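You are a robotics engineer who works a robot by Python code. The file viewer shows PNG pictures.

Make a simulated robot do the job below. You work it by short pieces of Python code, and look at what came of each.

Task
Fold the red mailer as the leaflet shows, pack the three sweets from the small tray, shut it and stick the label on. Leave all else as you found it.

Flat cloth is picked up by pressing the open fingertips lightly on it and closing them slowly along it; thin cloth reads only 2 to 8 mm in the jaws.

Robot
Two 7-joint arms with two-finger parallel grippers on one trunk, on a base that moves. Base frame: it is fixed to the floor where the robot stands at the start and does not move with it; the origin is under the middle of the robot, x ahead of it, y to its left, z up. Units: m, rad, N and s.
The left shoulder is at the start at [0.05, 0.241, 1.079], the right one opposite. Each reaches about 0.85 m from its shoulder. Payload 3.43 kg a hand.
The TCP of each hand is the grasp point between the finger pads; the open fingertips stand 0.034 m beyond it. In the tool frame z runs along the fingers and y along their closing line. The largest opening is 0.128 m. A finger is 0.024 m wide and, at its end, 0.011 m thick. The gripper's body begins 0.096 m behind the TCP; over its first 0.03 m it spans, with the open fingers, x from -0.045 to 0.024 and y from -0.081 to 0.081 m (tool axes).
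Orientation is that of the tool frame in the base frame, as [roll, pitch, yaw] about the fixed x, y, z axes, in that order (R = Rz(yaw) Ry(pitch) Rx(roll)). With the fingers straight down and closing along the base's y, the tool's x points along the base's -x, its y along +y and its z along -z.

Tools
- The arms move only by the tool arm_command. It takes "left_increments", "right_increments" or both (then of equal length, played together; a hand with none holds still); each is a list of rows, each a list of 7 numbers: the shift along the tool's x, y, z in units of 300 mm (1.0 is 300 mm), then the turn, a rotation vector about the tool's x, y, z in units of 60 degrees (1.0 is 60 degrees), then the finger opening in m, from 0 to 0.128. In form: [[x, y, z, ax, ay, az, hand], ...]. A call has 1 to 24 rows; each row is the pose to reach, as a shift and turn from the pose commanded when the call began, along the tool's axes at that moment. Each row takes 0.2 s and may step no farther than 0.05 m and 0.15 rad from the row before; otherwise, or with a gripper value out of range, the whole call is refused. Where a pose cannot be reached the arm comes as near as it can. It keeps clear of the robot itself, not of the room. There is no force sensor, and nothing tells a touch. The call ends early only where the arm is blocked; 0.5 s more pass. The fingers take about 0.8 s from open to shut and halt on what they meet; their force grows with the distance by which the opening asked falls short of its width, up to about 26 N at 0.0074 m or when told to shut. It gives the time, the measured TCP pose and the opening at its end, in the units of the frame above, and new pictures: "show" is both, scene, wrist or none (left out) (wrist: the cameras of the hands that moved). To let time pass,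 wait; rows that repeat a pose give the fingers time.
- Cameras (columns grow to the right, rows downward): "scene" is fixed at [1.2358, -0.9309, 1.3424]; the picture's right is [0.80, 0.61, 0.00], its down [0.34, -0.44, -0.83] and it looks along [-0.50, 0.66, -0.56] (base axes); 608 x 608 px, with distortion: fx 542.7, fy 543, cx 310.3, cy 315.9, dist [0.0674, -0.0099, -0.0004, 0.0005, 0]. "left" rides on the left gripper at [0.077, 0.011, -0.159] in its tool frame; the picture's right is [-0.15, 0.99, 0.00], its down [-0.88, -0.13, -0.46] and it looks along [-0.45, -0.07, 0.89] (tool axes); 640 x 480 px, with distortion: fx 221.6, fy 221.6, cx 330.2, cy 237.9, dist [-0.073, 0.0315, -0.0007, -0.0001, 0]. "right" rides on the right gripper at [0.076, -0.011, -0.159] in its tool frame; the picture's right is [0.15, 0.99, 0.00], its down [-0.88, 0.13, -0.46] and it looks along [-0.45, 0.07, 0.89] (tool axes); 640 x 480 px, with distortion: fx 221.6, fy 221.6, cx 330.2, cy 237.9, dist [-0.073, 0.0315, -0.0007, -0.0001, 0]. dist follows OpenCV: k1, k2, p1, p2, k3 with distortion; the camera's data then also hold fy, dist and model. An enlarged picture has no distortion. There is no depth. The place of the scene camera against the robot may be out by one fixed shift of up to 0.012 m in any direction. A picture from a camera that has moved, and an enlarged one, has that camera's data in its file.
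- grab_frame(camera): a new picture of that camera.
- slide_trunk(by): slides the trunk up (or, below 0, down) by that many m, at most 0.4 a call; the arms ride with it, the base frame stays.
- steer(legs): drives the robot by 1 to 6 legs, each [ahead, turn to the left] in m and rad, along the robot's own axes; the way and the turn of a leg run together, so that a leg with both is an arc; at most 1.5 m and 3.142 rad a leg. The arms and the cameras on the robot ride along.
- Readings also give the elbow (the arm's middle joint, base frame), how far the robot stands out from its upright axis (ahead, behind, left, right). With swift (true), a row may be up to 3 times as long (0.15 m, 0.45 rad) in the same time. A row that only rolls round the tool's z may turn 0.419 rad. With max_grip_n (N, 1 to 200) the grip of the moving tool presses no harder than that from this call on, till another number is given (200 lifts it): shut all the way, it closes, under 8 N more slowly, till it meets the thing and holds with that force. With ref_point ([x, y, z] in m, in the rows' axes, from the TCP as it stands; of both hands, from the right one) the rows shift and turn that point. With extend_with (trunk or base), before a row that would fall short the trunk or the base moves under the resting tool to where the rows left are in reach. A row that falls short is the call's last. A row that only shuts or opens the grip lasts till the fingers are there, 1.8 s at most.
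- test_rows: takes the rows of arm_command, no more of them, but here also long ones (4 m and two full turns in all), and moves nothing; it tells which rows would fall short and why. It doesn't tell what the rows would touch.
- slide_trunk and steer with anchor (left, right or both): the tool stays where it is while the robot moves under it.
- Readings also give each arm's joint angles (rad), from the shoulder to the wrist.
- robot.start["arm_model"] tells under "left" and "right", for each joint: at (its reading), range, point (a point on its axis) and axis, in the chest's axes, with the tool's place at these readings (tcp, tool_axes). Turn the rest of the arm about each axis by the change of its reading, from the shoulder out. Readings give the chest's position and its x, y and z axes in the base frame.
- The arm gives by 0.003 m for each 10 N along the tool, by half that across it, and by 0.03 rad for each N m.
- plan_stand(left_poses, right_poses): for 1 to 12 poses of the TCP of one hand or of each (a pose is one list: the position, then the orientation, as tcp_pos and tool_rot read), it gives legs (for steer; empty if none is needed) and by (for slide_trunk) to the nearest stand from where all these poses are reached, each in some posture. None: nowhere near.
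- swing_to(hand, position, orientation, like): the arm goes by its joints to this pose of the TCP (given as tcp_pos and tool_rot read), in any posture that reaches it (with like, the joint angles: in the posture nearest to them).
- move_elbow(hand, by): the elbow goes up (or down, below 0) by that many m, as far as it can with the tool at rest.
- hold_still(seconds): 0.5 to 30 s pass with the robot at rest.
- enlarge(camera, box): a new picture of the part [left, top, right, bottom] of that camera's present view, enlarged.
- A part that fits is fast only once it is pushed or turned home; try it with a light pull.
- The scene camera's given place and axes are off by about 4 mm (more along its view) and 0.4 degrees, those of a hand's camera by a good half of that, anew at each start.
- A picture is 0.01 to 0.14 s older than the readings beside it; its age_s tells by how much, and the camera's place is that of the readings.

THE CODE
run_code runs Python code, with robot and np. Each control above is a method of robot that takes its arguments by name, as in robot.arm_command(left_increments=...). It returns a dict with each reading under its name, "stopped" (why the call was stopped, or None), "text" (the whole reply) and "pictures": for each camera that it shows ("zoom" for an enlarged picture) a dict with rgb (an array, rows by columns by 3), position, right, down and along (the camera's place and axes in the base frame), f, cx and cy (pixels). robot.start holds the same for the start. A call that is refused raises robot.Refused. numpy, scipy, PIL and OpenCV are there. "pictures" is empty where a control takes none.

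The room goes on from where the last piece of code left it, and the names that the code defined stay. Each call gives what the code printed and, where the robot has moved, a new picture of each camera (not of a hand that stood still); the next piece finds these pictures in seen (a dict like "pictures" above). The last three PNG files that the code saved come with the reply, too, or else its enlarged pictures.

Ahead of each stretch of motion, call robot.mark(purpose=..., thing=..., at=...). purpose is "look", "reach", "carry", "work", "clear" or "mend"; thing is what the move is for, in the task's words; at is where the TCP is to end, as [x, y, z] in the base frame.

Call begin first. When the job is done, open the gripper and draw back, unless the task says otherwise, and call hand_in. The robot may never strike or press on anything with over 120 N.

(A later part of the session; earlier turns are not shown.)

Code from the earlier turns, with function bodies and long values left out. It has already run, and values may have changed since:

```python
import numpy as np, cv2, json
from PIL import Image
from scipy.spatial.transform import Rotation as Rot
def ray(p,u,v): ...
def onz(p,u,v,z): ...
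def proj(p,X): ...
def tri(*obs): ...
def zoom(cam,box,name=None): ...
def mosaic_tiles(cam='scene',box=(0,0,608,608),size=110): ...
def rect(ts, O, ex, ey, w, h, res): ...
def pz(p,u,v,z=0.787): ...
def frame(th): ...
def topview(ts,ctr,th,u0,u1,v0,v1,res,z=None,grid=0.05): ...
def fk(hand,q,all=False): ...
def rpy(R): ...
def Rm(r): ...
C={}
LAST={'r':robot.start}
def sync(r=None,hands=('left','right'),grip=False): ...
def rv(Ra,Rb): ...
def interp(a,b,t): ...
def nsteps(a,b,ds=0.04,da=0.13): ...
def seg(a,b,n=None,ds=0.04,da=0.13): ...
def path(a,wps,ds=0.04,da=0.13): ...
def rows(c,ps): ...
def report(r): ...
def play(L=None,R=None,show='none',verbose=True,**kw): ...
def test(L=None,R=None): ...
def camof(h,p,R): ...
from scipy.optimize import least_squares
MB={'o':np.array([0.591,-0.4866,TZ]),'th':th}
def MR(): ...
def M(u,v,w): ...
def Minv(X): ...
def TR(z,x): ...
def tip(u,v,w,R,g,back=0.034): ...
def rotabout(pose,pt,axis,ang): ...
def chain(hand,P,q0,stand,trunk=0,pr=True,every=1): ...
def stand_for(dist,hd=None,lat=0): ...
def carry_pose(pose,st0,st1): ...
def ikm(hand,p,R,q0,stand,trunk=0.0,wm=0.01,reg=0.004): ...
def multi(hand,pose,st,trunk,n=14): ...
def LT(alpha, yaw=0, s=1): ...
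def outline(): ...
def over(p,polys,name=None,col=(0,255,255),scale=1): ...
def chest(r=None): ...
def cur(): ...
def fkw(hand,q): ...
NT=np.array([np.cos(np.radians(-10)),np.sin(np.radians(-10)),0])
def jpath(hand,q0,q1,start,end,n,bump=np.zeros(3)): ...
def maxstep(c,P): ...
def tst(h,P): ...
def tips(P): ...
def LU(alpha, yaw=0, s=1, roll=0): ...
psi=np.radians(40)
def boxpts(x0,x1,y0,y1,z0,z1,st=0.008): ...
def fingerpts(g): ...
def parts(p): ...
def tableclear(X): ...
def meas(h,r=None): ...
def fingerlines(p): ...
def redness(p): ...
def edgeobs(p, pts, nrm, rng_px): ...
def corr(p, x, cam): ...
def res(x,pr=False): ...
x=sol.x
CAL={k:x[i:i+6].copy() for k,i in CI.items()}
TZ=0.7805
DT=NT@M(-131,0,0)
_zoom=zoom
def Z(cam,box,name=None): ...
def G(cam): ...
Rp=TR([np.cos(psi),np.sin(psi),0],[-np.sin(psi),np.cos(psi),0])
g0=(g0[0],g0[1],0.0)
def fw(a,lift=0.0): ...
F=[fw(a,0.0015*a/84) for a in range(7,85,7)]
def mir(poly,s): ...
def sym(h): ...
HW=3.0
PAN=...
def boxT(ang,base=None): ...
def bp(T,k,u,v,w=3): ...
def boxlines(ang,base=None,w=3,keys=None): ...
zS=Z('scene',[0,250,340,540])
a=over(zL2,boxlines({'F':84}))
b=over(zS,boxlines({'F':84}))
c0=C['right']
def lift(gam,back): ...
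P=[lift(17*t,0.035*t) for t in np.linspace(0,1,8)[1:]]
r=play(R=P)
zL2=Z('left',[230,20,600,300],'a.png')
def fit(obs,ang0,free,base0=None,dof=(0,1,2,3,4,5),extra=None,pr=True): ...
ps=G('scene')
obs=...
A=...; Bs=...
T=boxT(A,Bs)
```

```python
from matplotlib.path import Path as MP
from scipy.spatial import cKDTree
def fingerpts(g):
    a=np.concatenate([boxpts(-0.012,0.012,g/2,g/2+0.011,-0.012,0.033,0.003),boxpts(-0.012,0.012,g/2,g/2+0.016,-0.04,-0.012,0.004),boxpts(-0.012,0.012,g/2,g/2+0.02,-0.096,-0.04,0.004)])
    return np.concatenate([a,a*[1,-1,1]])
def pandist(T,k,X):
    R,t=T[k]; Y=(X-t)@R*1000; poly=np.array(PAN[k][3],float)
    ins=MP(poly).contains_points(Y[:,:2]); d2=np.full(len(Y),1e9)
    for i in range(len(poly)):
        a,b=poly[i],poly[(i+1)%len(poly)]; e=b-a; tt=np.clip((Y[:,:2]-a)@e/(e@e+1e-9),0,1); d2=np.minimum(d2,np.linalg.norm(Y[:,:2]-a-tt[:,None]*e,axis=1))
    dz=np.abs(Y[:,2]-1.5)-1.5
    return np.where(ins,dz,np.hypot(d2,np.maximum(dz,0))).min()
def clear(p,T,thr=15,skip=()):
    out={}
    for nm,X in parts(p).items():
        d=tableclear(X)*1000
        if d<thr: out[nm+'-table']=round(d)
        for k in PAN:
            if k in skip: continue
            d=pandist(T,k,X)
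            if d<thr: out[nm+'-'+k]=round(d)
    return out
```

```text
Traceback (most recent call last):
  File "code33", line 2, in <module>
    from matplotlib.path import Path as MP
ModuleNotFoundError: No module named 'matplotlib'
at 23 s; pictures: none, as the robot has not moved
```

```python
def fingerpts(g):
    a=np.concatenate([boxpts(-0.012,0.012,g/2,g/2+0.011,-0.012,0.033,0.003),boxpts(-0.012,0.012,g/2,g/2+0.016,-0.04,-0.012,0.004),boxpts(-0.012,0.012,g/2,g/2+0.02,-0.096,-0.04,0.004)])
    return np.concatenate([a,a*[1,-1,1]])
def pandist(T,k,X):
    R,t=T[k]; Y=(X-t)@R*1000; poly=np.array(PAN[k][3],float)
    ins=np.zeros(len(Y),bool); d2=np.full(len(Y),1e9)
    for i in range(len(poly)):
        a,b=poly[i],poly[(i+1)%len(poly)]; e=b-a; tt=np.clip((Y[:,:2]-a)@e/(e@e+1e-9),0,1); d2=np.minimum(d2,np.linalg.norm(Y[:,:2]-a-tt[:,None]*e,axis=1))
        if abs(e[1])>1e-9: ins^=((a[1]>Y[:,1])!=(b[1]>Y[:,1]))&(Y[:,0]<a[0]+(Y[:,1]-a[1])*e[0]/e[1])
    dz=np.abs(Y[:,2]-1.5)-1.5
    return np.where(ins,dz,np.hypot(d2,np.maximum(dz,0))).min()
def clear(p,T,thr=15,skip=()):
    out={}
    for nm,X in parts(p).items():
        d=tableclear(X)*1000
        if d<thr: out[nm+'-table']=round(d)
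        for k in PAN:
            if k in skip: continue
            d=pandist(T,k,X)
            if d<thr: out[nm+'-'+k]=round(d)
    return out
c1=C['right']
R1=lift(20.5,0.075); PR=seg(c1,R1,7)
Lpre=tip(87,183,22,LU(26,3),0.0); PL=seg(C['left'],Lpre,7)
print(tips([R1]),tst('right',PR),tst('left',PL+[tip(87,76,21,LU(24,3),0),tip(87,76,45,LU(18,3),0)]))
b1=(MR()@Rot.from_euler('y',28,degrees=True).as_matrix(),M(-64,2,108)); T1_=boxT({'F':77,'B':5,'D':9},b1)
print(np.round(Minv(bp(T1_,'K',336,0,0))),np.round(Minv(bp(T1_,'D',138.5,98,0))))
for i,p in enumerate(PL):
    t=(i+1)/7; b=(MR()@Rot.from_euler('y',24+4*t,degrees=True).as_matrix(),M(-28.5-35.5*t,2,88+20*t)); print(clear(p,boxT({'F':77,'B':5,'D':9},b),25))
print(clear(tip(87,140,21,LU(25,3),0),T1_),clear(tip(87,76,21,LU(24,3),0),T1_))
```

```text
[(-108, -72, 189)] every row is in reach left hand would fall short: row 5, 6, 7, 8 (row 5: the arm is stretched; short by 0.005 m and 0.017 rad; another posture of the arm reaches the last pose; with extend_with the robot looks for a place from which the rows are in reach)
[253.   2.   0.] [ 62. 100.  48.]
{}
{}
{}
{}
{}
{'finger-table': 22}
{'finger-table': 12}
{'finger-table': 11, 'finger-DL': 2, 'body-IL': 8} {'finger-table': 10, 'finger-B': 8, 'finger-D': -1, 'finger-BL': 5, 'finger-DL': -1, 'body-SL': 9, 'body-TL': 6, 'body-IL': 4}
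at 23 s; pictures: scene
```

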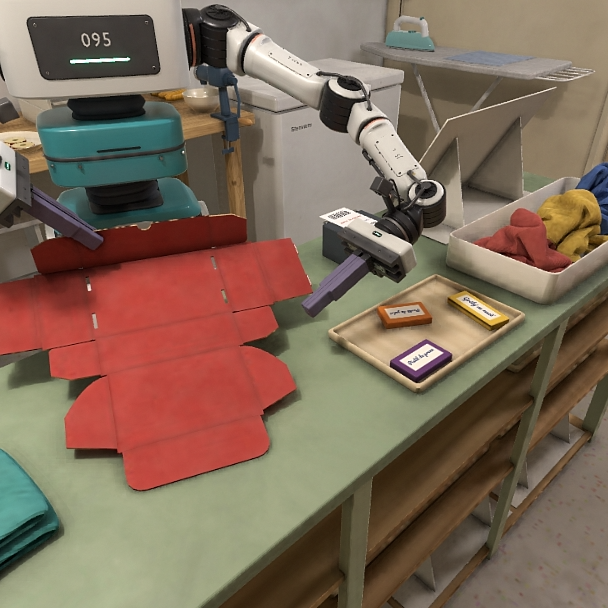

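```python
robot.mark(purpose='reach',thing='red mailer back wall',at=tip(100,76,21,LU(24,2),0)[0].tolist())
r=robot.slide_trunk(by=-0.065,anchor='right'); LAST['r']=r; print(r['text']); 
old=C['right']; sync(r); print(Minv(C['right'][0])-Minv(old[0]),tips([C['left']]))
PR=seg(C['right'],R1,4)
Lpre=tip(102,180,22,LU(25,10),0.0); Lin=tip(100,76,21,LU(24,2),0)
PL=seg(C['left'],Lpre,4)
print(tst('right',PR),tst('left',PL+seg(Lpre,Lin,4)+[tip(100,76,45,LU(18,2),0)]))
for p in seg(Lpre,Lin,4): print(clear(p,T1_))
```

```text
t: 24.8
left_tcp_pos: [0.8129, -0.3418, 0.8226]
left_tool_rot: [3.14, -1.135, -1.857]
left_gripper_width: 0.0
left_joint angles: [1.192, 0.674, -1.491, 0.667, -0.417, 1.215, -1.78]
left_elbow: [0.6195, -0.0104, 1.0191]
right_tcp_pos: [0.4771, -0.5217, 0.9735]
right_tool_rot: [-2.895, -0.682, 0.857]
right_gripper_width: 0.0025
right_joint angles: [0.911, 0.513, -0.476, 1.78, 1.637, -1.833, 2.688]
right_elbow: [0.1965, -0.6891, 0.9611]
trunk travel left (down, up): [-0.284, 0.117]
robot x, y, heading: [0.1579, -0.2201, -0.544]
stands out: [0.668, 0.28, 0.494, 0.457]
chest position: [0.1579, -0.2177, 1.1144]
chest axes: [[0.8548, -0.519, 0.0], [0.519, 0.8548, 0.0], [0.0, 0.0, 1.0]]
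[-2.7114 -0.1636  1.3129] [(121, 207, 28)]
every row is in reach every row is in reach
{'finger-table': 11, 'finger-DL': 1, 'body-IL': 13}
{'finger-table': 11, 'finger-DL': -1, 'body-IL': 13}
{'finger-table': 11, 'finger-D': 2, 'finger-DL': -1}
{'finger-table': 10, 'finger-D': -1, 'finger-DL': -1}
at 25 s; pictures: scene, left
```

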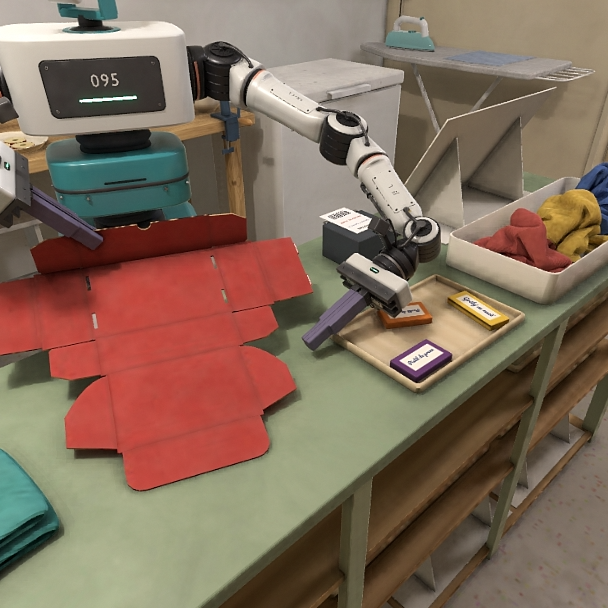

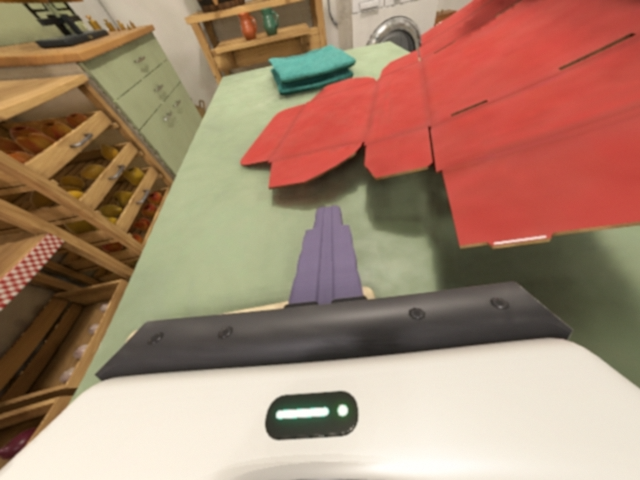

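```python
C['left']=(C['left'][0],C['left'][1],0.0); C['right']=(C['right'][0],C['right'][1],0.0)
Lpre=tip(102,178,20,LU(25,10),0.0); Lin=tip(100,76,20,LU(24,2),0)
PR=seg(C['right'],R1,4); PL=seg(C['left'],Lpre,4)
r=play(L=PL,R=PR)
zL2=Z('left',[220,20,580,290]); over(zL2,boxlines({'F':77,'B':5,'D':9},b1),'a.png')
zS=Z('scene',[180,220,400,440]); over(zS,boxlines({'F':77,'B':5,'D':9},b1),'b.png')
```

```text
t=26.0 stopped=None
 left p=[ 0.7846 -0.3578  0.8131] err(mm)=[ 0.4 -0.6 -1.8] rot(deg)=[-0.1 -0.  -0. ] g=0.0000 q=[ 1.18  0.65 -1.5   0.69 -0.44  1.24 -1.81]
 right p=[ 0.4563 -0.5083  0.9934] err(mm)=[ 0.2  0.1 -1.3] rot(deg)=[-0.1  0.1 -0.2] g=0.0025 q=[ 0.98  0.6  -0.56  1.84  1.78 -1.78  2.8 ]
at 26 s; pictures: scene, right, left, a.png, b.png
```

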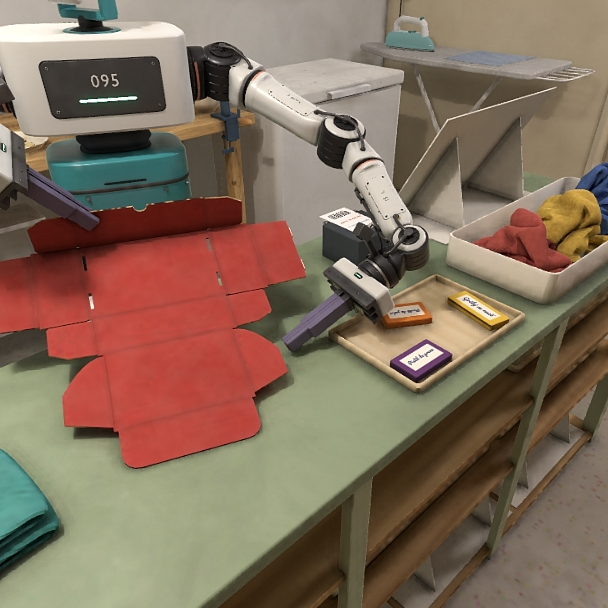

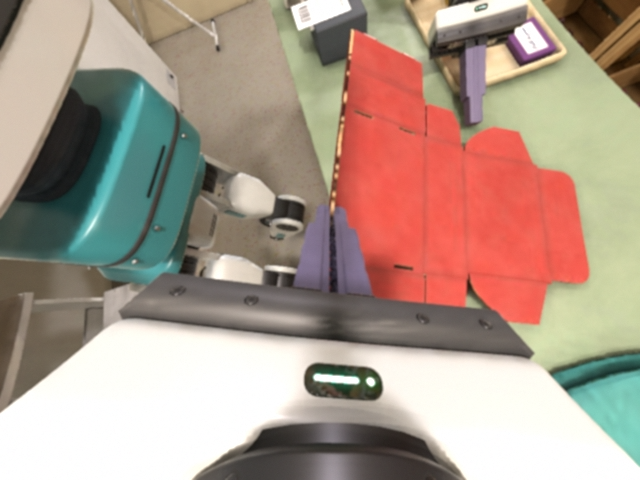

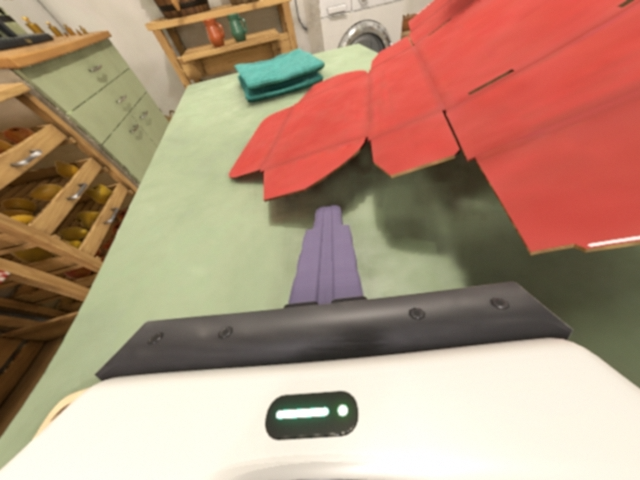

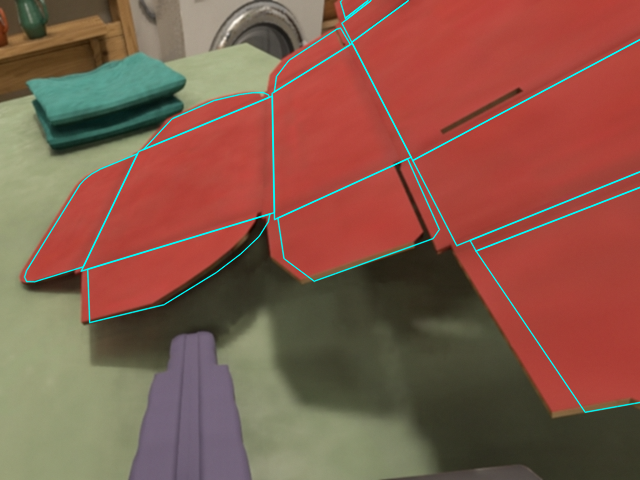

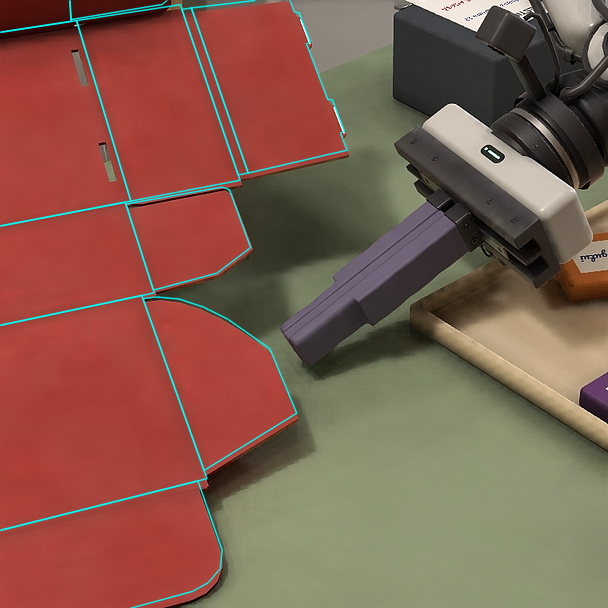

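```python
DU=-28.0
def Lback(beta,r=100,yaw=0,alpha=15,v=76):
    b=np.radians(beta); d=3+11*abs(np.sin(b))+(12+6*(np.cos(b)>0))*abs(np.cos(b))
    return tip(70.5+DU+r*np.cos(b)+d*np.sin(b),v,3+r*np.sin(b)-d*np.cos(b),LU(alpha,yaw),0.0)
Lin=tip(104,76,20,LU(24,2),0)
Pin=seg(C['left'],Lin,4)
Rdown=fw(84,0.001); Rdown=(Rdown[0]+MR()[:,0]*DU/1000,Rdown[1],0.0)
n=8
PL=[tip(104,76,36,LU(21,2),0)]+seg(tip(104,76,36,LU(21,2),0),Lback(64,yaw=2),n)+[Lback(b,yaw=y) for b,y in zip(np.linspace(72,110,6),np.linspace(0,-8,6))]
PR=[C['right']]+seg(C['right'],Rdown,n)
print(tips(PL)); print(tst('left',Pin+PL),tst('right',PR))
bF=(MR(),M(DU,0,0))
print(clear(Rdown,boxT({'F':84,'B':110,'D':8},bF),30,skip=('F','FR')),clear(PL[-1],boxT({'F':84,'B':110},bF),20),clear(PL[n],boxT({'F':84,'B':64},bF),20))
print(maxstep(Lin,PL),maxstep(C['right'],PR))
```

```text
[(104, 76, 36), (104, 76, 42), (104, 76, 48), (104, 76, 54), (105, 76, 60), (105, 76, 66), (105, 76, 72), (105, 76, 78), (105, 76, 84), (91, 76, 92), (77, 76, 98), (62, 76, 102), (49, 76, 104), (37, 76, 104), (25, 76, 103)]
every row is in reach every row is in reach
{'body-DR': 1, 'cam-K': 30} {'finger-D': 1, 'finger-DL': 5} {'finger-D': -1, 'finger-DL': -1}
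(np.float64(0.015), np.float64(0.052)) (np.float64(0.0177), np.float64(0.045))
at 26 s; pictures: scene
```

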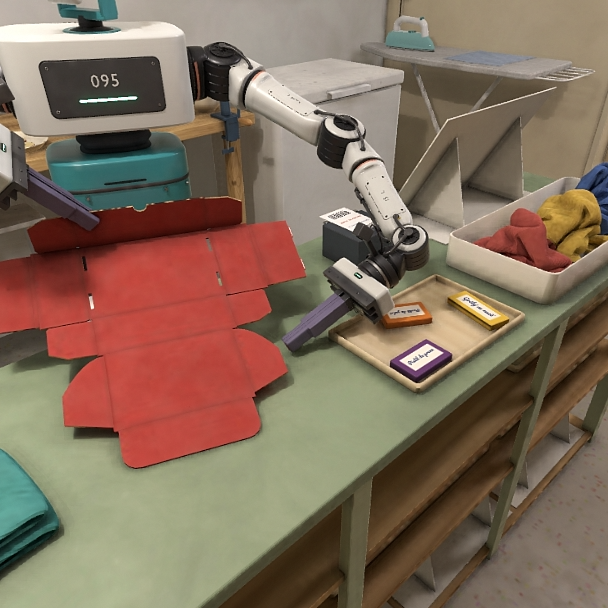

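```python
def fws(a,lift=0.001):
    p=fw(a,lift); return (p[0]+MR()[:,0]*DU/1000,p[1],0.0)
Rdown=fws(70); PR=[C['right']]+seg(C['right'],Rdown,n)
print(clear(Rdown,boxT({'F':70,'B':110,'D':8},bF),30,skip=('F','FR')),tst('right',PR))
robot.mark(purpose='reach',thing='red mailer back wall',at=Lin[0].tolist())
r=play(L=Pin,verbose=False)
robot.mark(purpose='work',thing='red mailer back wall',at=PL[-1][0].tolist())
if not r['stopped']: r=play(L=PL,R=PR)
zS=Z('scene',[0,170,330,500]); over(zS,boxlines({'F':70,'B':110},bF),'a.png',scale=1.4)
zR=Z('right',[280,0,600,300]); over(zR,boxlines({'F':70,'B':110},bF),'b.png',scale=1.4)
```

```text
{} every row is in reach
t=30.7 stopped=None
 left p=[ 0.6744 -0.4056  0.893 ] err(mm)=[0.2 0.5 0.8] rot(deg)=[ 0.1 -0.   0.1] g=0.0000 q=[ 1.22  0.65 -1.46  1.   -0.4   1.32 -1.75]
 right p=[ 0.437  -0.4957  0.8501] err(mm)=[-0.6  1.1  0.5] rot(deg)=[ 0.5 -0.4  1.1] g=0.0027 q=[ 0.4   0.88 -0.61  2.29  1.19 -1.14  2.4 ]
at 31 s; pictures: scene, right, left, a.png, b.png
```

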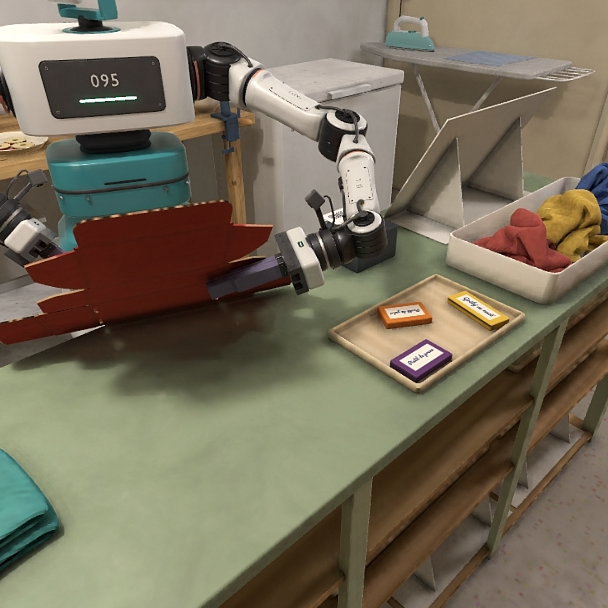

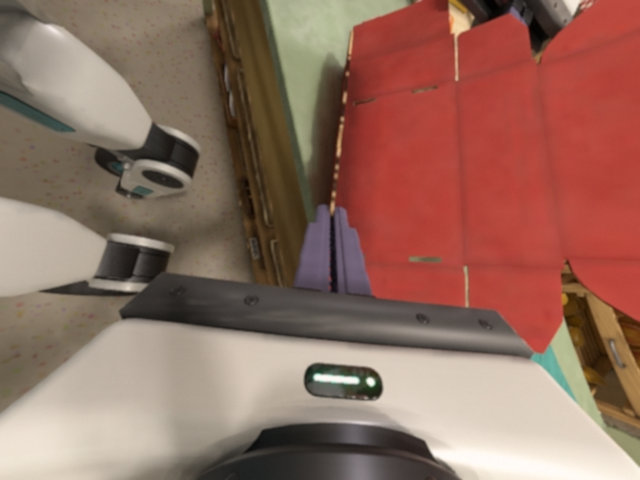

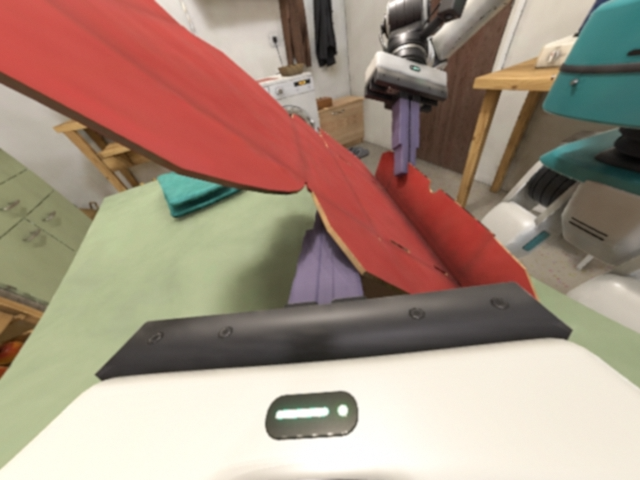

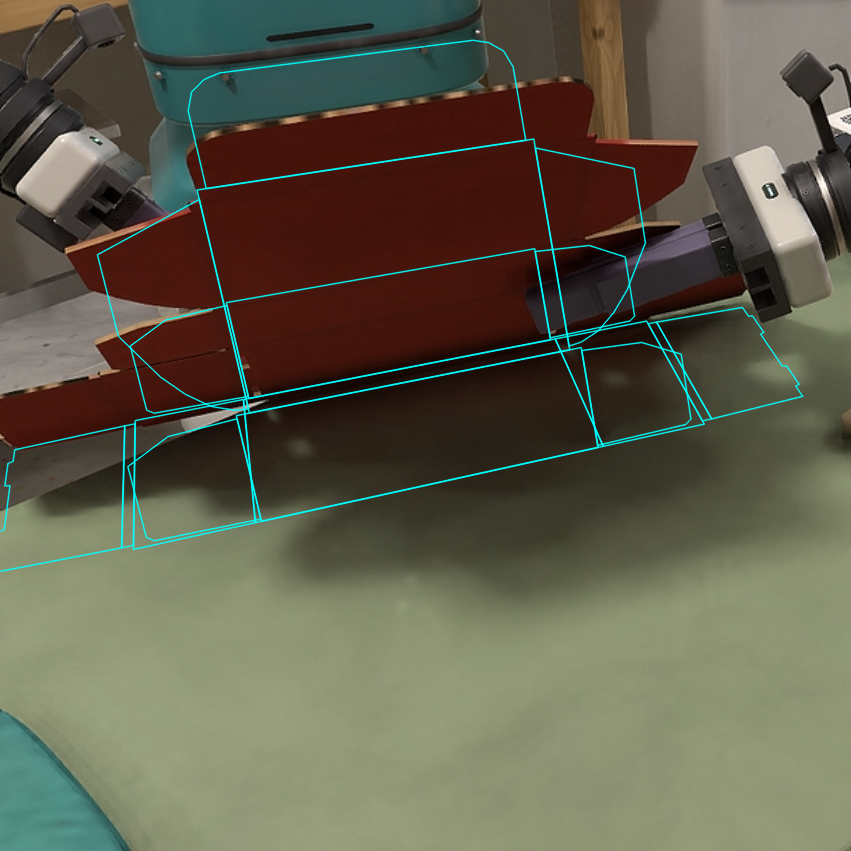

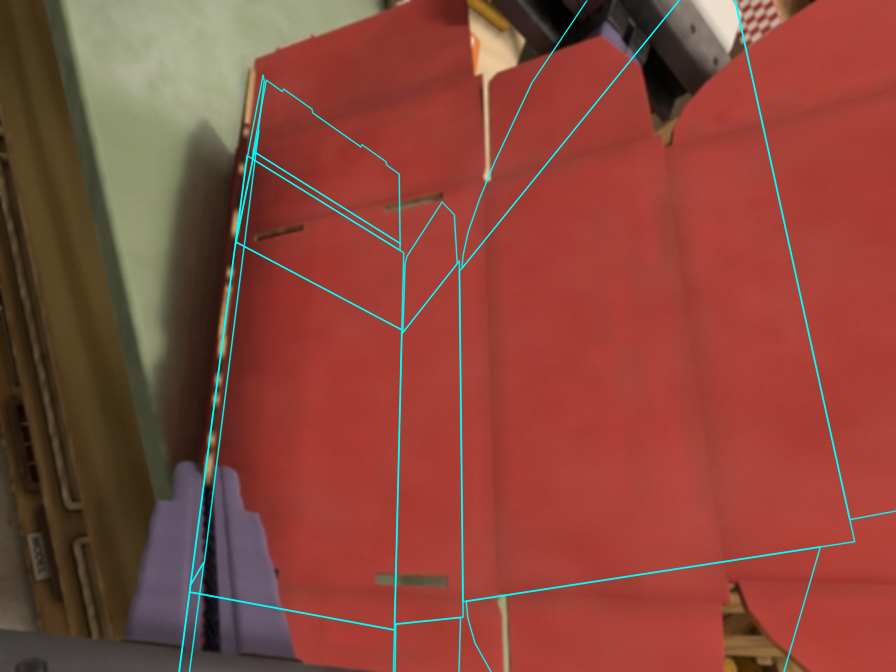

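```python
s=1/1.4
obs=[(zR,'base',(36,102),(413*s,201*s)),(zR,'base',(-36,102),(280*s,232*s)),(zR,'base',(36,-102),(411*s,580*s)),(zR,'base',(71,106),(487*s,178*s)),(zR,'base',(71,-106),(501*s,596*s)),
(zR,'B',(138.5,105.5),(655*s,133*s)),(zR,'B',(138.5,-105.5),(724*s,581*s)),(zR,'BL',(121,170),(603*s,37*s)),(zR,'D',(139,98),(668*s,146*s)),
(zS,'DL',(246,157.5),(697*s,141*s)),(zS,'DR',(246,-157.5),(66*s,246*s)),(zS,'D',(273.5,98),(598*s,137*s)),(zS,'BR',(121,-170),(96*s,339*s))]
A,Bs=fit(obs,{'F':110},['B','D','DL','DR','BL','BR'],base0=(MR()@Rot.from_euler('y',-42,degrees=True).as_matrix(),M(DU-18,0,47)))
T=boxT(A,Bs)
for k,uv in[('base',(-70.5,-109)),('base',(-70.5,109)),('B',(70.5,100)),('D',(138.5,98)),('D',(273.5,98))]: print(k,uv,np.round(Minv(bp(T,k,*uv,0))))
over(zS,boxlines(A,Bs),'a.png',scale=1.4); _=over(zR,boxlines(A,Bs),'b.png',scale=1.4)
```

```text
res B (138.5, 105.5) [4.7 0. ]
  res B (138.5, -105.5) [ 0.2 11.9]
  res D (139, 98) [-2.4 -0. ]
{'B': 2.4, 'D': -0.2, 'DL': -0.3, 'DR': 7.2, 'BL': 2.0, 'BR': 5.2} base at [-50.1   5.7  47.1] rot [  1.8 -47.2   1.3] rms 2.58
base (-70.5, -109) [ -94. -104.   -7.]
base (-70.5, 109) [-102.  114.   -3.]
B (70.5, 100) [ -5. 106. 101.]
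D (138.5, 98) [ 39. 105. 153.]
D (273.5, 98) [127. 106. 255.]
at 31 s; pictures: a.png, b.png
```

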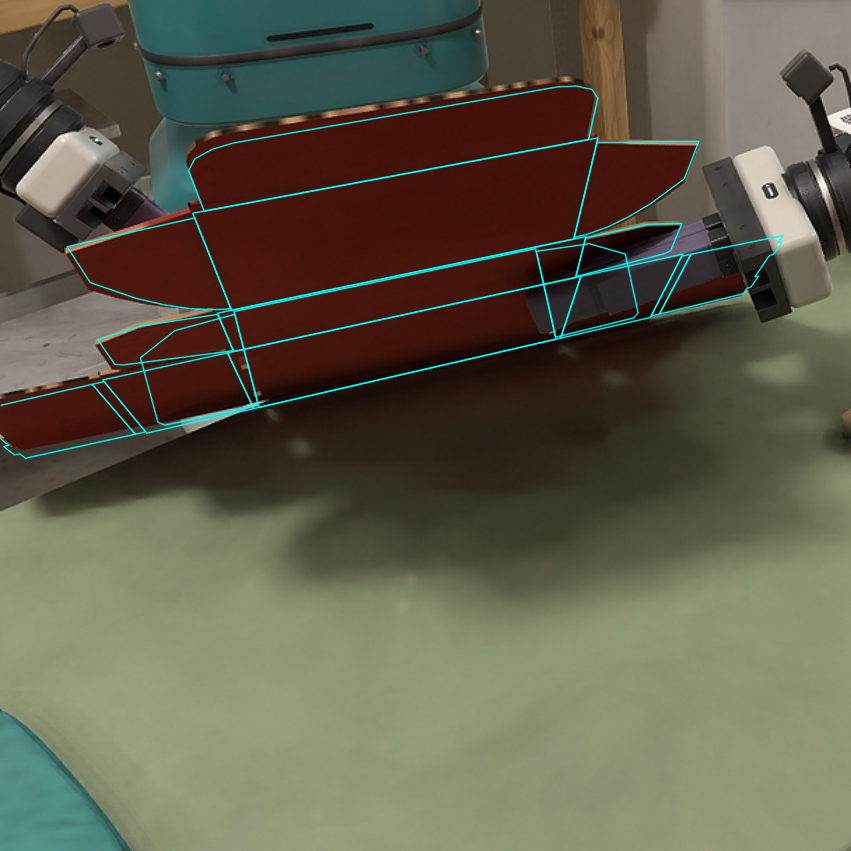

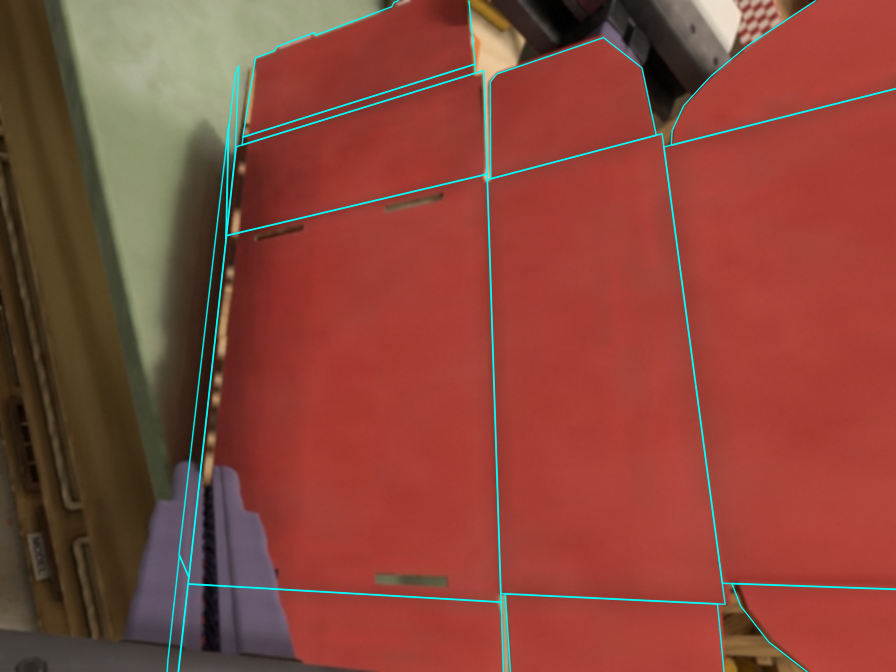

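```python
Lw=tip(110,76,31,LU(23,2),0.0)
PL=seg(C['left'],Lw,7); PR=[fws(a,0.0005) for a in np.linspace(70,86,8)[1:]]
print(tst('left',PL),tst('right',PR))
robot.mark(purpose='mend',thing='red mailer back wall',at=Lw[0].tolist())
r=play(L=PL,R=PR)
zR=Z('right',[280,0,600,300]); over(zR,boxlines({'F':86},bF),'b.png')
zL2=Z('left',[200,20,600,300]); over(zL2,boxlines({'F':86},bF),'a.png')
```

```text
every row is in reach every row is in reach
t=32.6 stopped=None
 left p=[ 0.7411 -0.4495  0.8239] err(mm)=[ 0.1 -0.1 -0.9] rot(deg)=[-0.4  0.  -0.2] g=0.0000 q=[ 1.21  0.35 -1.47  0.44 -0.47  1.35 -1.83]
 right p=[ 0.4543 -0.5063  0.8547] err(mm)=[0.4 0.7 1.4] rot(deg)=[ 0.4 -0.7 -0.1] g=0.0027 q=[ 0.59  0.77 -0.63  2.07  1.42 -1.35  2.46]
at 33 s; pictures: scene, right, left, b.png, a.png
```

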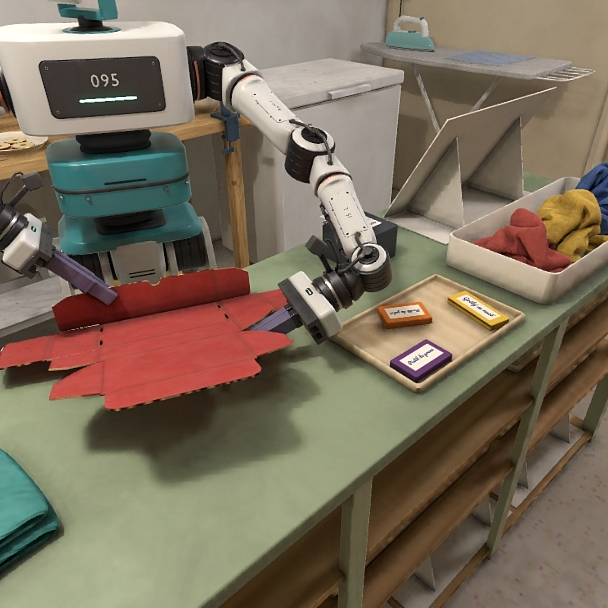

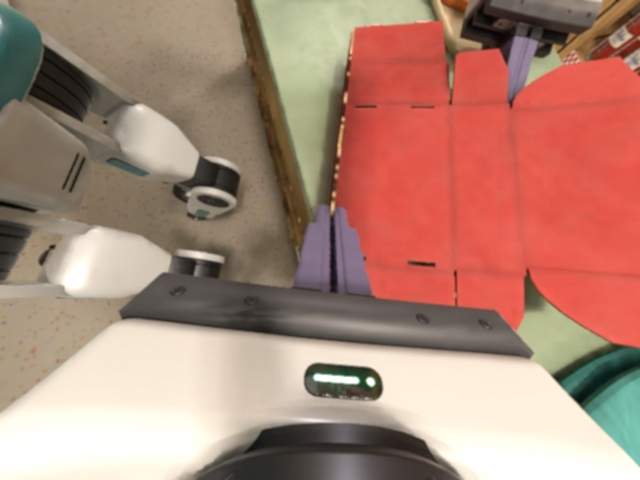

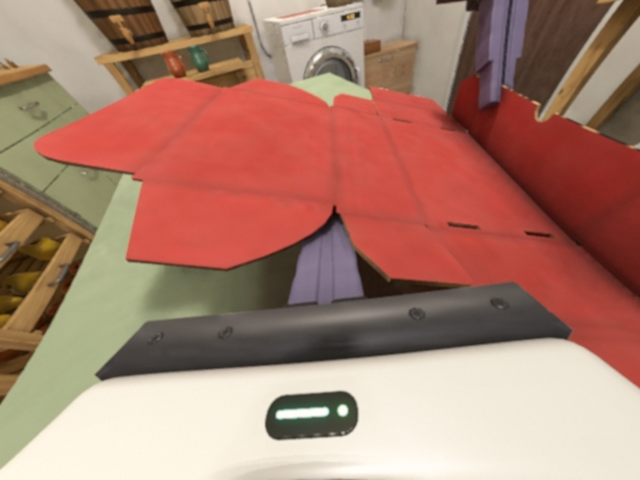

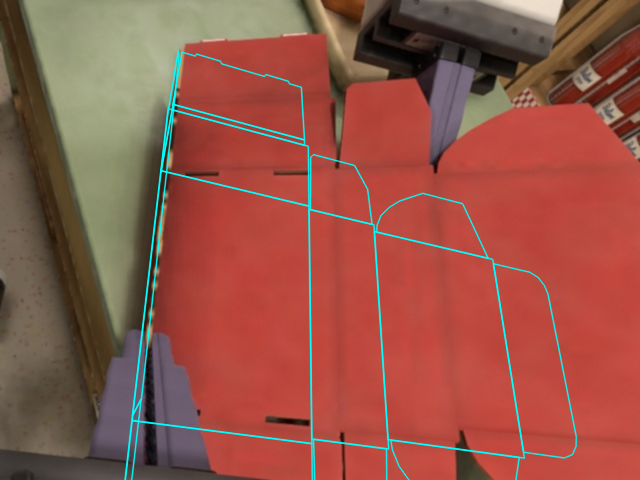

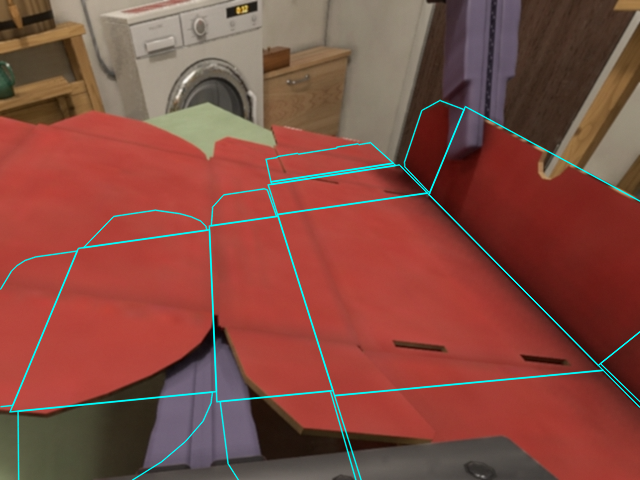

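```python
def lowtip(u,v,w,R,g=0.0):
    # pose whose lowest fingertip point is at height w, tip centre over (u,v)
    p=tip(u,v,w,R,g); X=p[0]+np.array([[sx*0.011,sy*(g/2+0.010),0.0335] for sx in(1,-1) for sy in(1,-1)])@R.T
    return (p[0]+[0,0,TZ+w/1000-X[:,2].min()],R,g)
RP=TR([0.45,0.28,-0.85],[-1,0,0])
c=C['right']; op=(c[0],c[1],0.026); back=(c[0]-c[1][:,2]*0.048,c[1],0.026)
Rab=lowtip(DU+12,-8,62,RP); Rpr=lowtip(DU+14,-5,3-3.0,RP)
n=nsteps(back,Rab,da=0.145); mid=seg(back,Rab,n); mid=[(p[0]+[0,0,0.025*np.sin(np.pi*(i+1)/n)],p[1],max(0,0.026-0.008*(i+1))) for i,p in enumerate(mid)]
P=[op]+seg(op,back,2)+mid+seg(Rab,Rpr,4)
Tn=boxT({'F':102},(MR()@Rot.from_euler('y',-16,degrees=True).as_matrix(),M(DU-2.5,2,19.5)))
print(len(P),maxstep(c,P),tst('right',P))
for p in P[2:-3]: print(clear(p,Tn,20),end=' ')
print(); print(clear(Rpr,boxT({'F':100,'B':120,'D':5},bF),25))
```

```text
19 (np.float64(0.024), np.float64(0.141)) every row is in reach
{'finger-F': 14, 'finger-FR': 13} {'finger-F': 10, 'finger-FR': 12} {'finger-F': 12, 'finger-FR': 15} {} {} {} {} {} {} {} {} {} {} {} 
{'finger-table': 0, 'finger-base': -1, 'finger-F': 20, 'finger-D': 19, 'body-F': 16, 'body-D': -1, 'body-K': -1, 'body-FR': 15, 'body-DR': -1}
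at 33 s; pictures: scene
```

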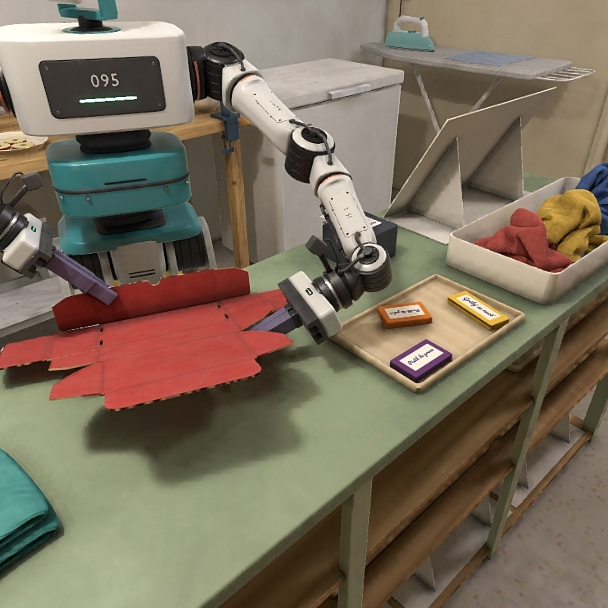

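```python
Rab=lowtip(DU+0,-8,62,RP)
n=nsteps(back,Rab,da=0.145); mid=seg(back,Rab,n); mid=[(p[0]+[0,0,0.03*np.sin(np.pi*(i+1)/n)],p[1],max(0,0.026-0.008*(i+1))) for i,p in enumerate(mid)]
P=[op]+seg(op,back,2)+mid
print([clear(p,Tn,12) for p in P[2:]])
robot.mark(purpose='reach',thing='red mailer base',at=Rpr[0].tolist())
r=play(R=P)
zL2=Z('left',[300,40,640,300],'a.png'); zS=Z('scene',[0,220,320,460],'b.png')
```

```text
[{}, {'finger-F': 11}, {}, {}, {}, {}, {}, {}, {}, {}, {}, {}, {}]
t=36.6 stopped=None
 left p=[ 0.7412 -0.4499  0.8239] err(mm)=[ 0.2 -0.5 -0.9] rot(deg)=[-0.3 -0.  -0. ] g=0.0000 q=[ 1.21  0.36 -1.48  0.45 -0.47  1.35 -1.82]
 right p=[ 0.5461 -0.4746  0.8773] err(mm)=[ 0.3 -0.2 -1.4] rot(deg)=[-0.2 -0.4  0.1] g=0.0000 q=[ 1.09  0.47 -1.19  2.06  0.81 -1.53  1.48]
at 37 s; pictures: scene, right, a.png, b.png
```

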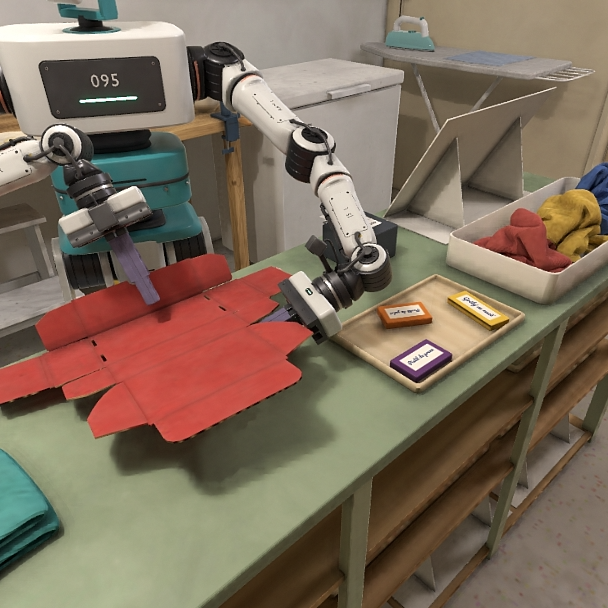

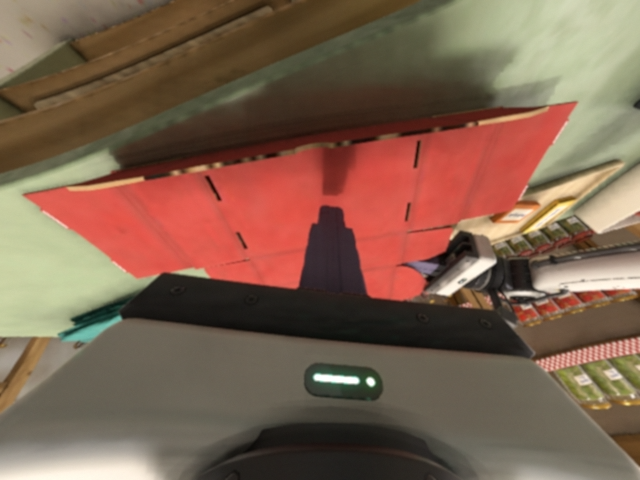

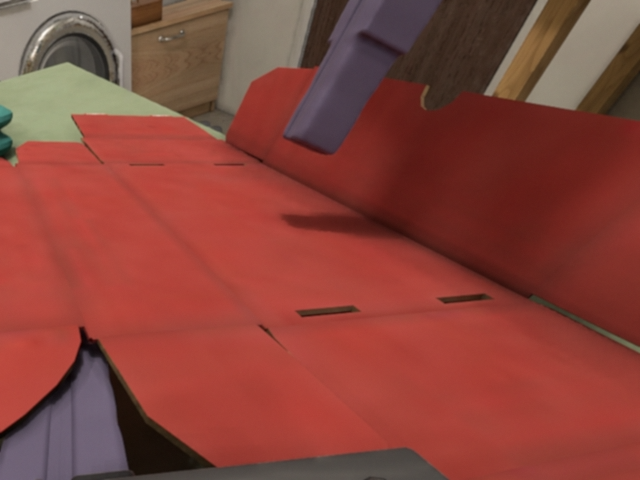

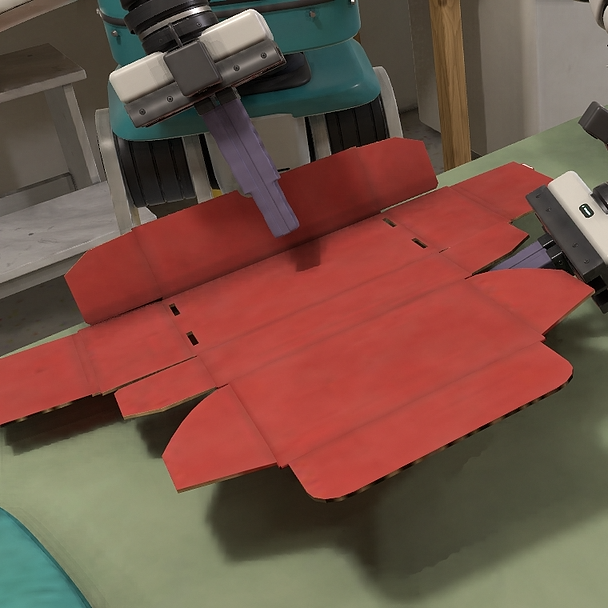

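```python
pr=G('right')
obs=[(zS,'base',(36,-102),(193,339)),(zS,'base',(-36,-102),(175,309)),(zS,'base',(36,102),(420,244)),(zS,'base',(-36,102),(390,223)),(zS,'DR',(246,-157.5),(179,489)),(zS,'DR',(198,-157.5),(163,455)),(zS,'DL',(246,157.5),(595,289)),
(zS,'D',(273.5,-98),(280,466)),(zS,'FR',(-121,-170),(65,276)),(zS,'FL',(-121,170),(425,142)),(zS,'IL',(-63.5,252),(514,161)),(zS,'BR',(121,-170),(124,415)),
(zL2,'base',(36,102),(327,311)),(zL2,'base',(-36,102),(465,298)),(zL2,'base',(36,-102),(147,164)),(zL2,'base',(-36,-102),(229,164)),(zL2,'FR',(-121,-170),(253,80)),(zL2,'IR',(63.5,-252),(72,114)),(zL2,'D',(139,98),(82,328)),(zL2,'F',(-138.5,10),(462,91)),
(pr,'IL',(-63.5,252),(577,101)),(pr,'IR',(-63.5,-252),(24,195)),(pr,'base',(-36,102),(417,154)),(pr,'base',(36,102),(408,212)),(pr,'base',(-36,-102),(213,188)),(pr,'base',(36,-102),(241,240))]
A,Bs=fit(obs,{'F':60},['F','B','D','DL','DR','BR','SL','SR'],base0=(MR()@Rot.from_euler('yz',[-14,12],degrees=True).as_matrix(),M(DU,0,20)))
T=boxT(A,Bs)
for k,uv in[('base',(-70.5,-109)),('base',(-70.5,109)),('base',(70.5,-109)),('base',(70.5,109)),('D',(138.5,98)),('IR',(-63,-252)),('IR',(63,-252))]: print(k,uv,np.round(Minv(bp(T,k,*uv,0))))
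over(zS,boxlines(A,Bs),'a.png',scale=1.4); over(zL2,boxlines(A,Bs),'b.png'); _=over(pr,boxlines(A,Bs),'c.png',scale=1.4)
```

```text
res FL (-121, 170) [-2.2 -1.2]
  res base (-36, 102) [-2.7  1.7]
  res IR (63.5, -252) [-1.9  2.4]
  res IR (-63.5, -252) [-4.3 -0.4]
  res base (-36, -102) [1.1 2.6]
  res base (36, -102) [1.2 2.4]
{'F': 79.1, 'B': -0.1, 'D': -0.8, 'DL': 2.6, 'DR': 0.3, 'BR': 1.0, 'SL': 0.0, 'SR': 1.7} base at [-11.3  -5.6  29.3] rot [  6.4 -12.3  11.8] rms 1.25
base (-70.5, -109) [ -55. -125.    4.]
base (-70.5, 109) [-102.   87.   23.]
base (70.5, -109) [ 80. -98.  35.]
base (70.5, 109) [ 33. 114.  54.]
D (138.5, 98) [100. 116.  68.]
IR (-63, -252) [ -18. -263.   -3.]
IR (63, -252) [ 102. -239.   25.]
at 37 s; pictures: a.png, b.png, c.png
```

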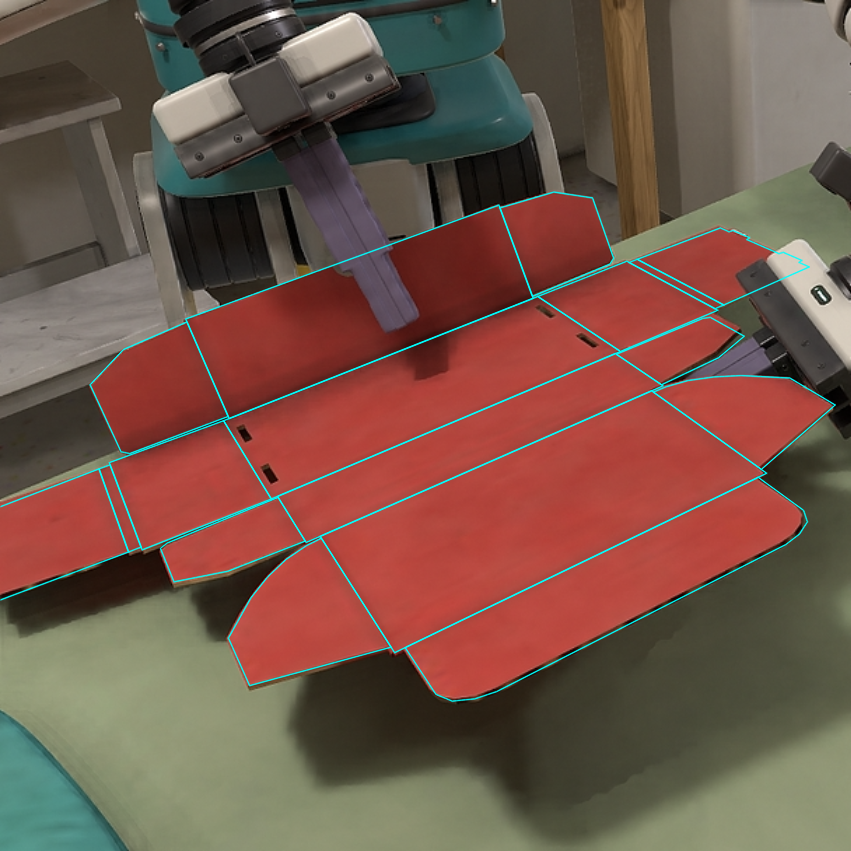

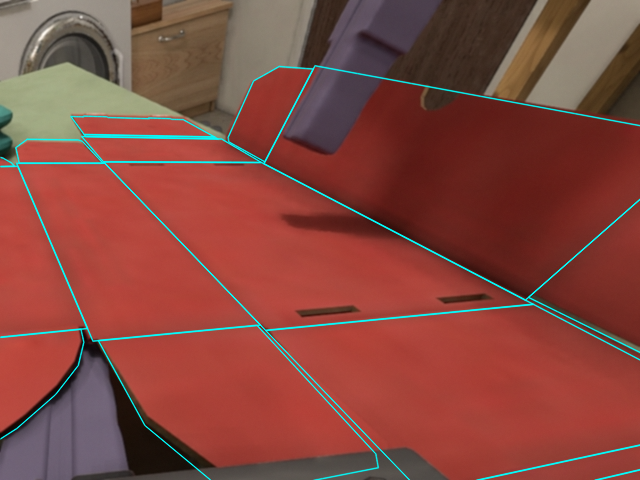

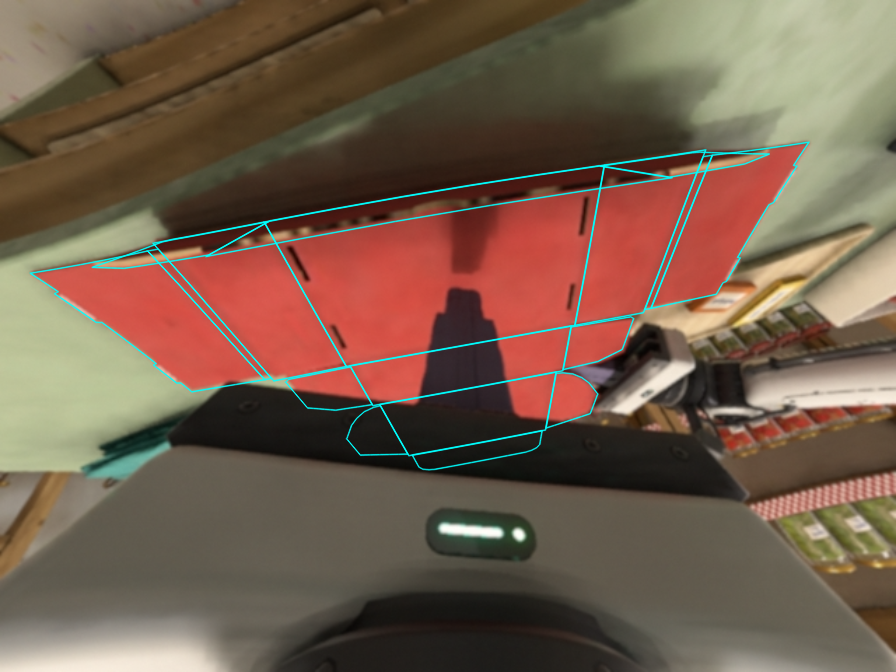

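```python
def rebase(b):
    MB['th']=float(np.arctan2(b[0][1,0]-b[0][0,1],b[0][0,0]+b[0][1,1])); MB['o']=np.array([b[1][0],b[1][1],TZ])
o_new=M(-9.5,-4.5,0); rebase((MR()@Rot.from_euler('z',11.8,degrees=True).as_matrix(),o_new))
print(MB,np.degrees(MB['th']),tips([C['left'],C['right']]),MR().T@C['left'][1][:,2],'edge dist',NT@MB['o']-DT)
def RT(tilt): a=np.radians(tilt); return TR([np.sin(a),0,np.cos(a)*-1],[-1,0,0])
def Lback(beta,r=80,yaw=-8,alpha=15,v=62):
    b=np.radians(beta); d=3+11*abs(np.sin(b))+((12+8) if np.cos(b)>0 else 11)*abs(np.cos(b))
    return tip(70.5+r*np.cos(b)+d*np.sin(b),v,3+r*np.sin(b)-d*np.cos(b),LU(alpha,yaw),0.0)
for tl,u0 in((45,5),(47,5),(48,10),(45,-5)):
    Rpr=lowtip(u0,0,3-3.5,RT(tl),0.09)
    print(tl,u0,clear(Rpr,boxT({'F':79,'B':127,'D':4}),25,skip=('base',)))
Rpr=lowtip(3,0,3-3.5,RT(46),0.09); Rab2=lowtip(1,0,56,RT(40),0.09)
PR=seg(C['right'],Rab2,4)+seg(Rab2,Rpr,5)
for i,p in enumerate(PR[:5]): print(clear(p,T,15),end=' ')
PL=[Lback(b,alpha=a) for b,a in zip(np.linspace(50,127,11),[21,19,17]+[15]*8)]
print(tips(PL)); print(tst('right',PR),tst('left',PL)); print(clear(PL[-1],boxT({'F':79,'B':127}),15),clear(PL[2],boxT({'F':79,'B':65}),15))
```

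```text
{'o': array([ 0.5813, -0.4813,  0.7805]), 'th': -0.3533596866732289} -20.24601869644118 [(133, 54, 31), (-19, 0, 69)] [-0.1567 -0.9071 -0.3907] edge dist 0.11092716535492486
45 5 {'finger-table': -1, 'finger-F': 6, 'body-F': 22, 'body-D': 16, 'body-K': 16, 'body-DL': 23, 'body-DR': 23}
47 5 {'finger-table': -1, 'finger-F': 3, 'body-F': 21, 'body-D': 20, 'body-K': 21}
48 10 {'finger-table': -1, 'finger-F': 4, 'body-F': 18, 'body-D': 19, 'body-K': 20}
45 -5 {'finger-table': -1, 'finger-F': 0, 'body-D': 23, 'body-K': 23}
{} {} {} {} {'finger-base': 8} [(141, 62, 49), (133, 62, 58), (123, 62, 67), (112, 62, 74), (100, 62, 79), (87, 62, 83), (77, 62, 84), (67, 62, 85), (57, 62, 84), (47, 62, 82), (37, 62, 78)]
every row is in reach every row is in reach
{'finger-B': 8, 'finger-D': 0, 'finger-DL': 8} {'finger-B': 11, 'finger-D': 2, 'finger-DL': -1}
at 37 s; pictures: scene
```

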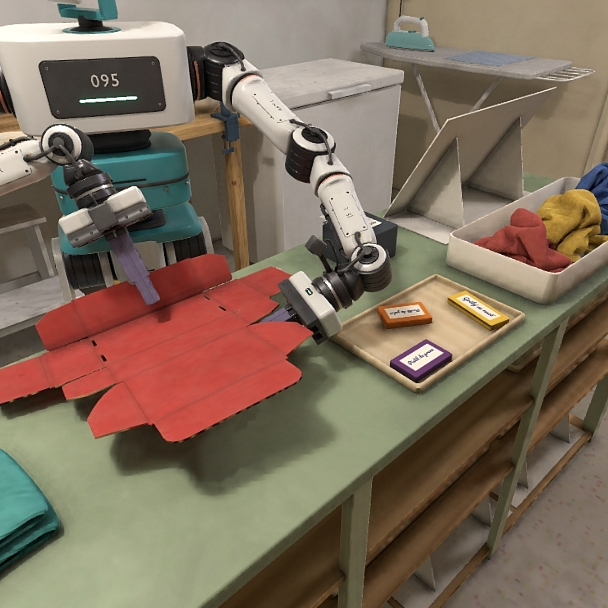

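```python
sync(hands=('right',)); C['right']=(C['right'][0],C['right'][1],0.0)
Rpr=lowtip(5,0,3-3.5,RT(43),0.09); Rab2=lowtip(2,0,54,RT(38),0.09)
PR=seg(C['right'],Rab2,4); PR=[(p[0],p[1],0.09) for p in PR]+seg(Rab2,Rpr,6)
robot.mark(purpose='work',thing='red mailer base',at=Rpr[0].tolist())
r=play(R=PR)
zL2=Z('left',[300,40,640,300]); zS=Z('scene',[0,200,320,460]); pr=G('right')
AA={'F':79,'B':42}
over(zS,boxlines(AA),'a.png',scale=1.4); over(zL2,boxlines(AA),'b.png'); _=over(pr,boxlines(AA),'c.png',scale=1.4)
```

```text
t=39.0 stopped=None
 left p=[ 0.7405 -0.4487  0.8234] err(mm)=[-0.5  0.7 -1.4] rot(deg)=[-0.3 -0.1 -0.2] g=0.0000 q=[ 1.21  0.35 -1.47  0.45 -0.47  1.35 -1.83]
 right p=[ 0.566  -0.4758  0.8218] err(mm)=[ 1.7 -0.8  9.8] rot(deg)=[-0.4 -1.1 -0.3] g=0.0903 q=[ 1.09  0.39 -1.52  2.01  0.35 -1.51  1.41]
at 39 s; pictures: scene, right, a.png, b.png, c.png
```

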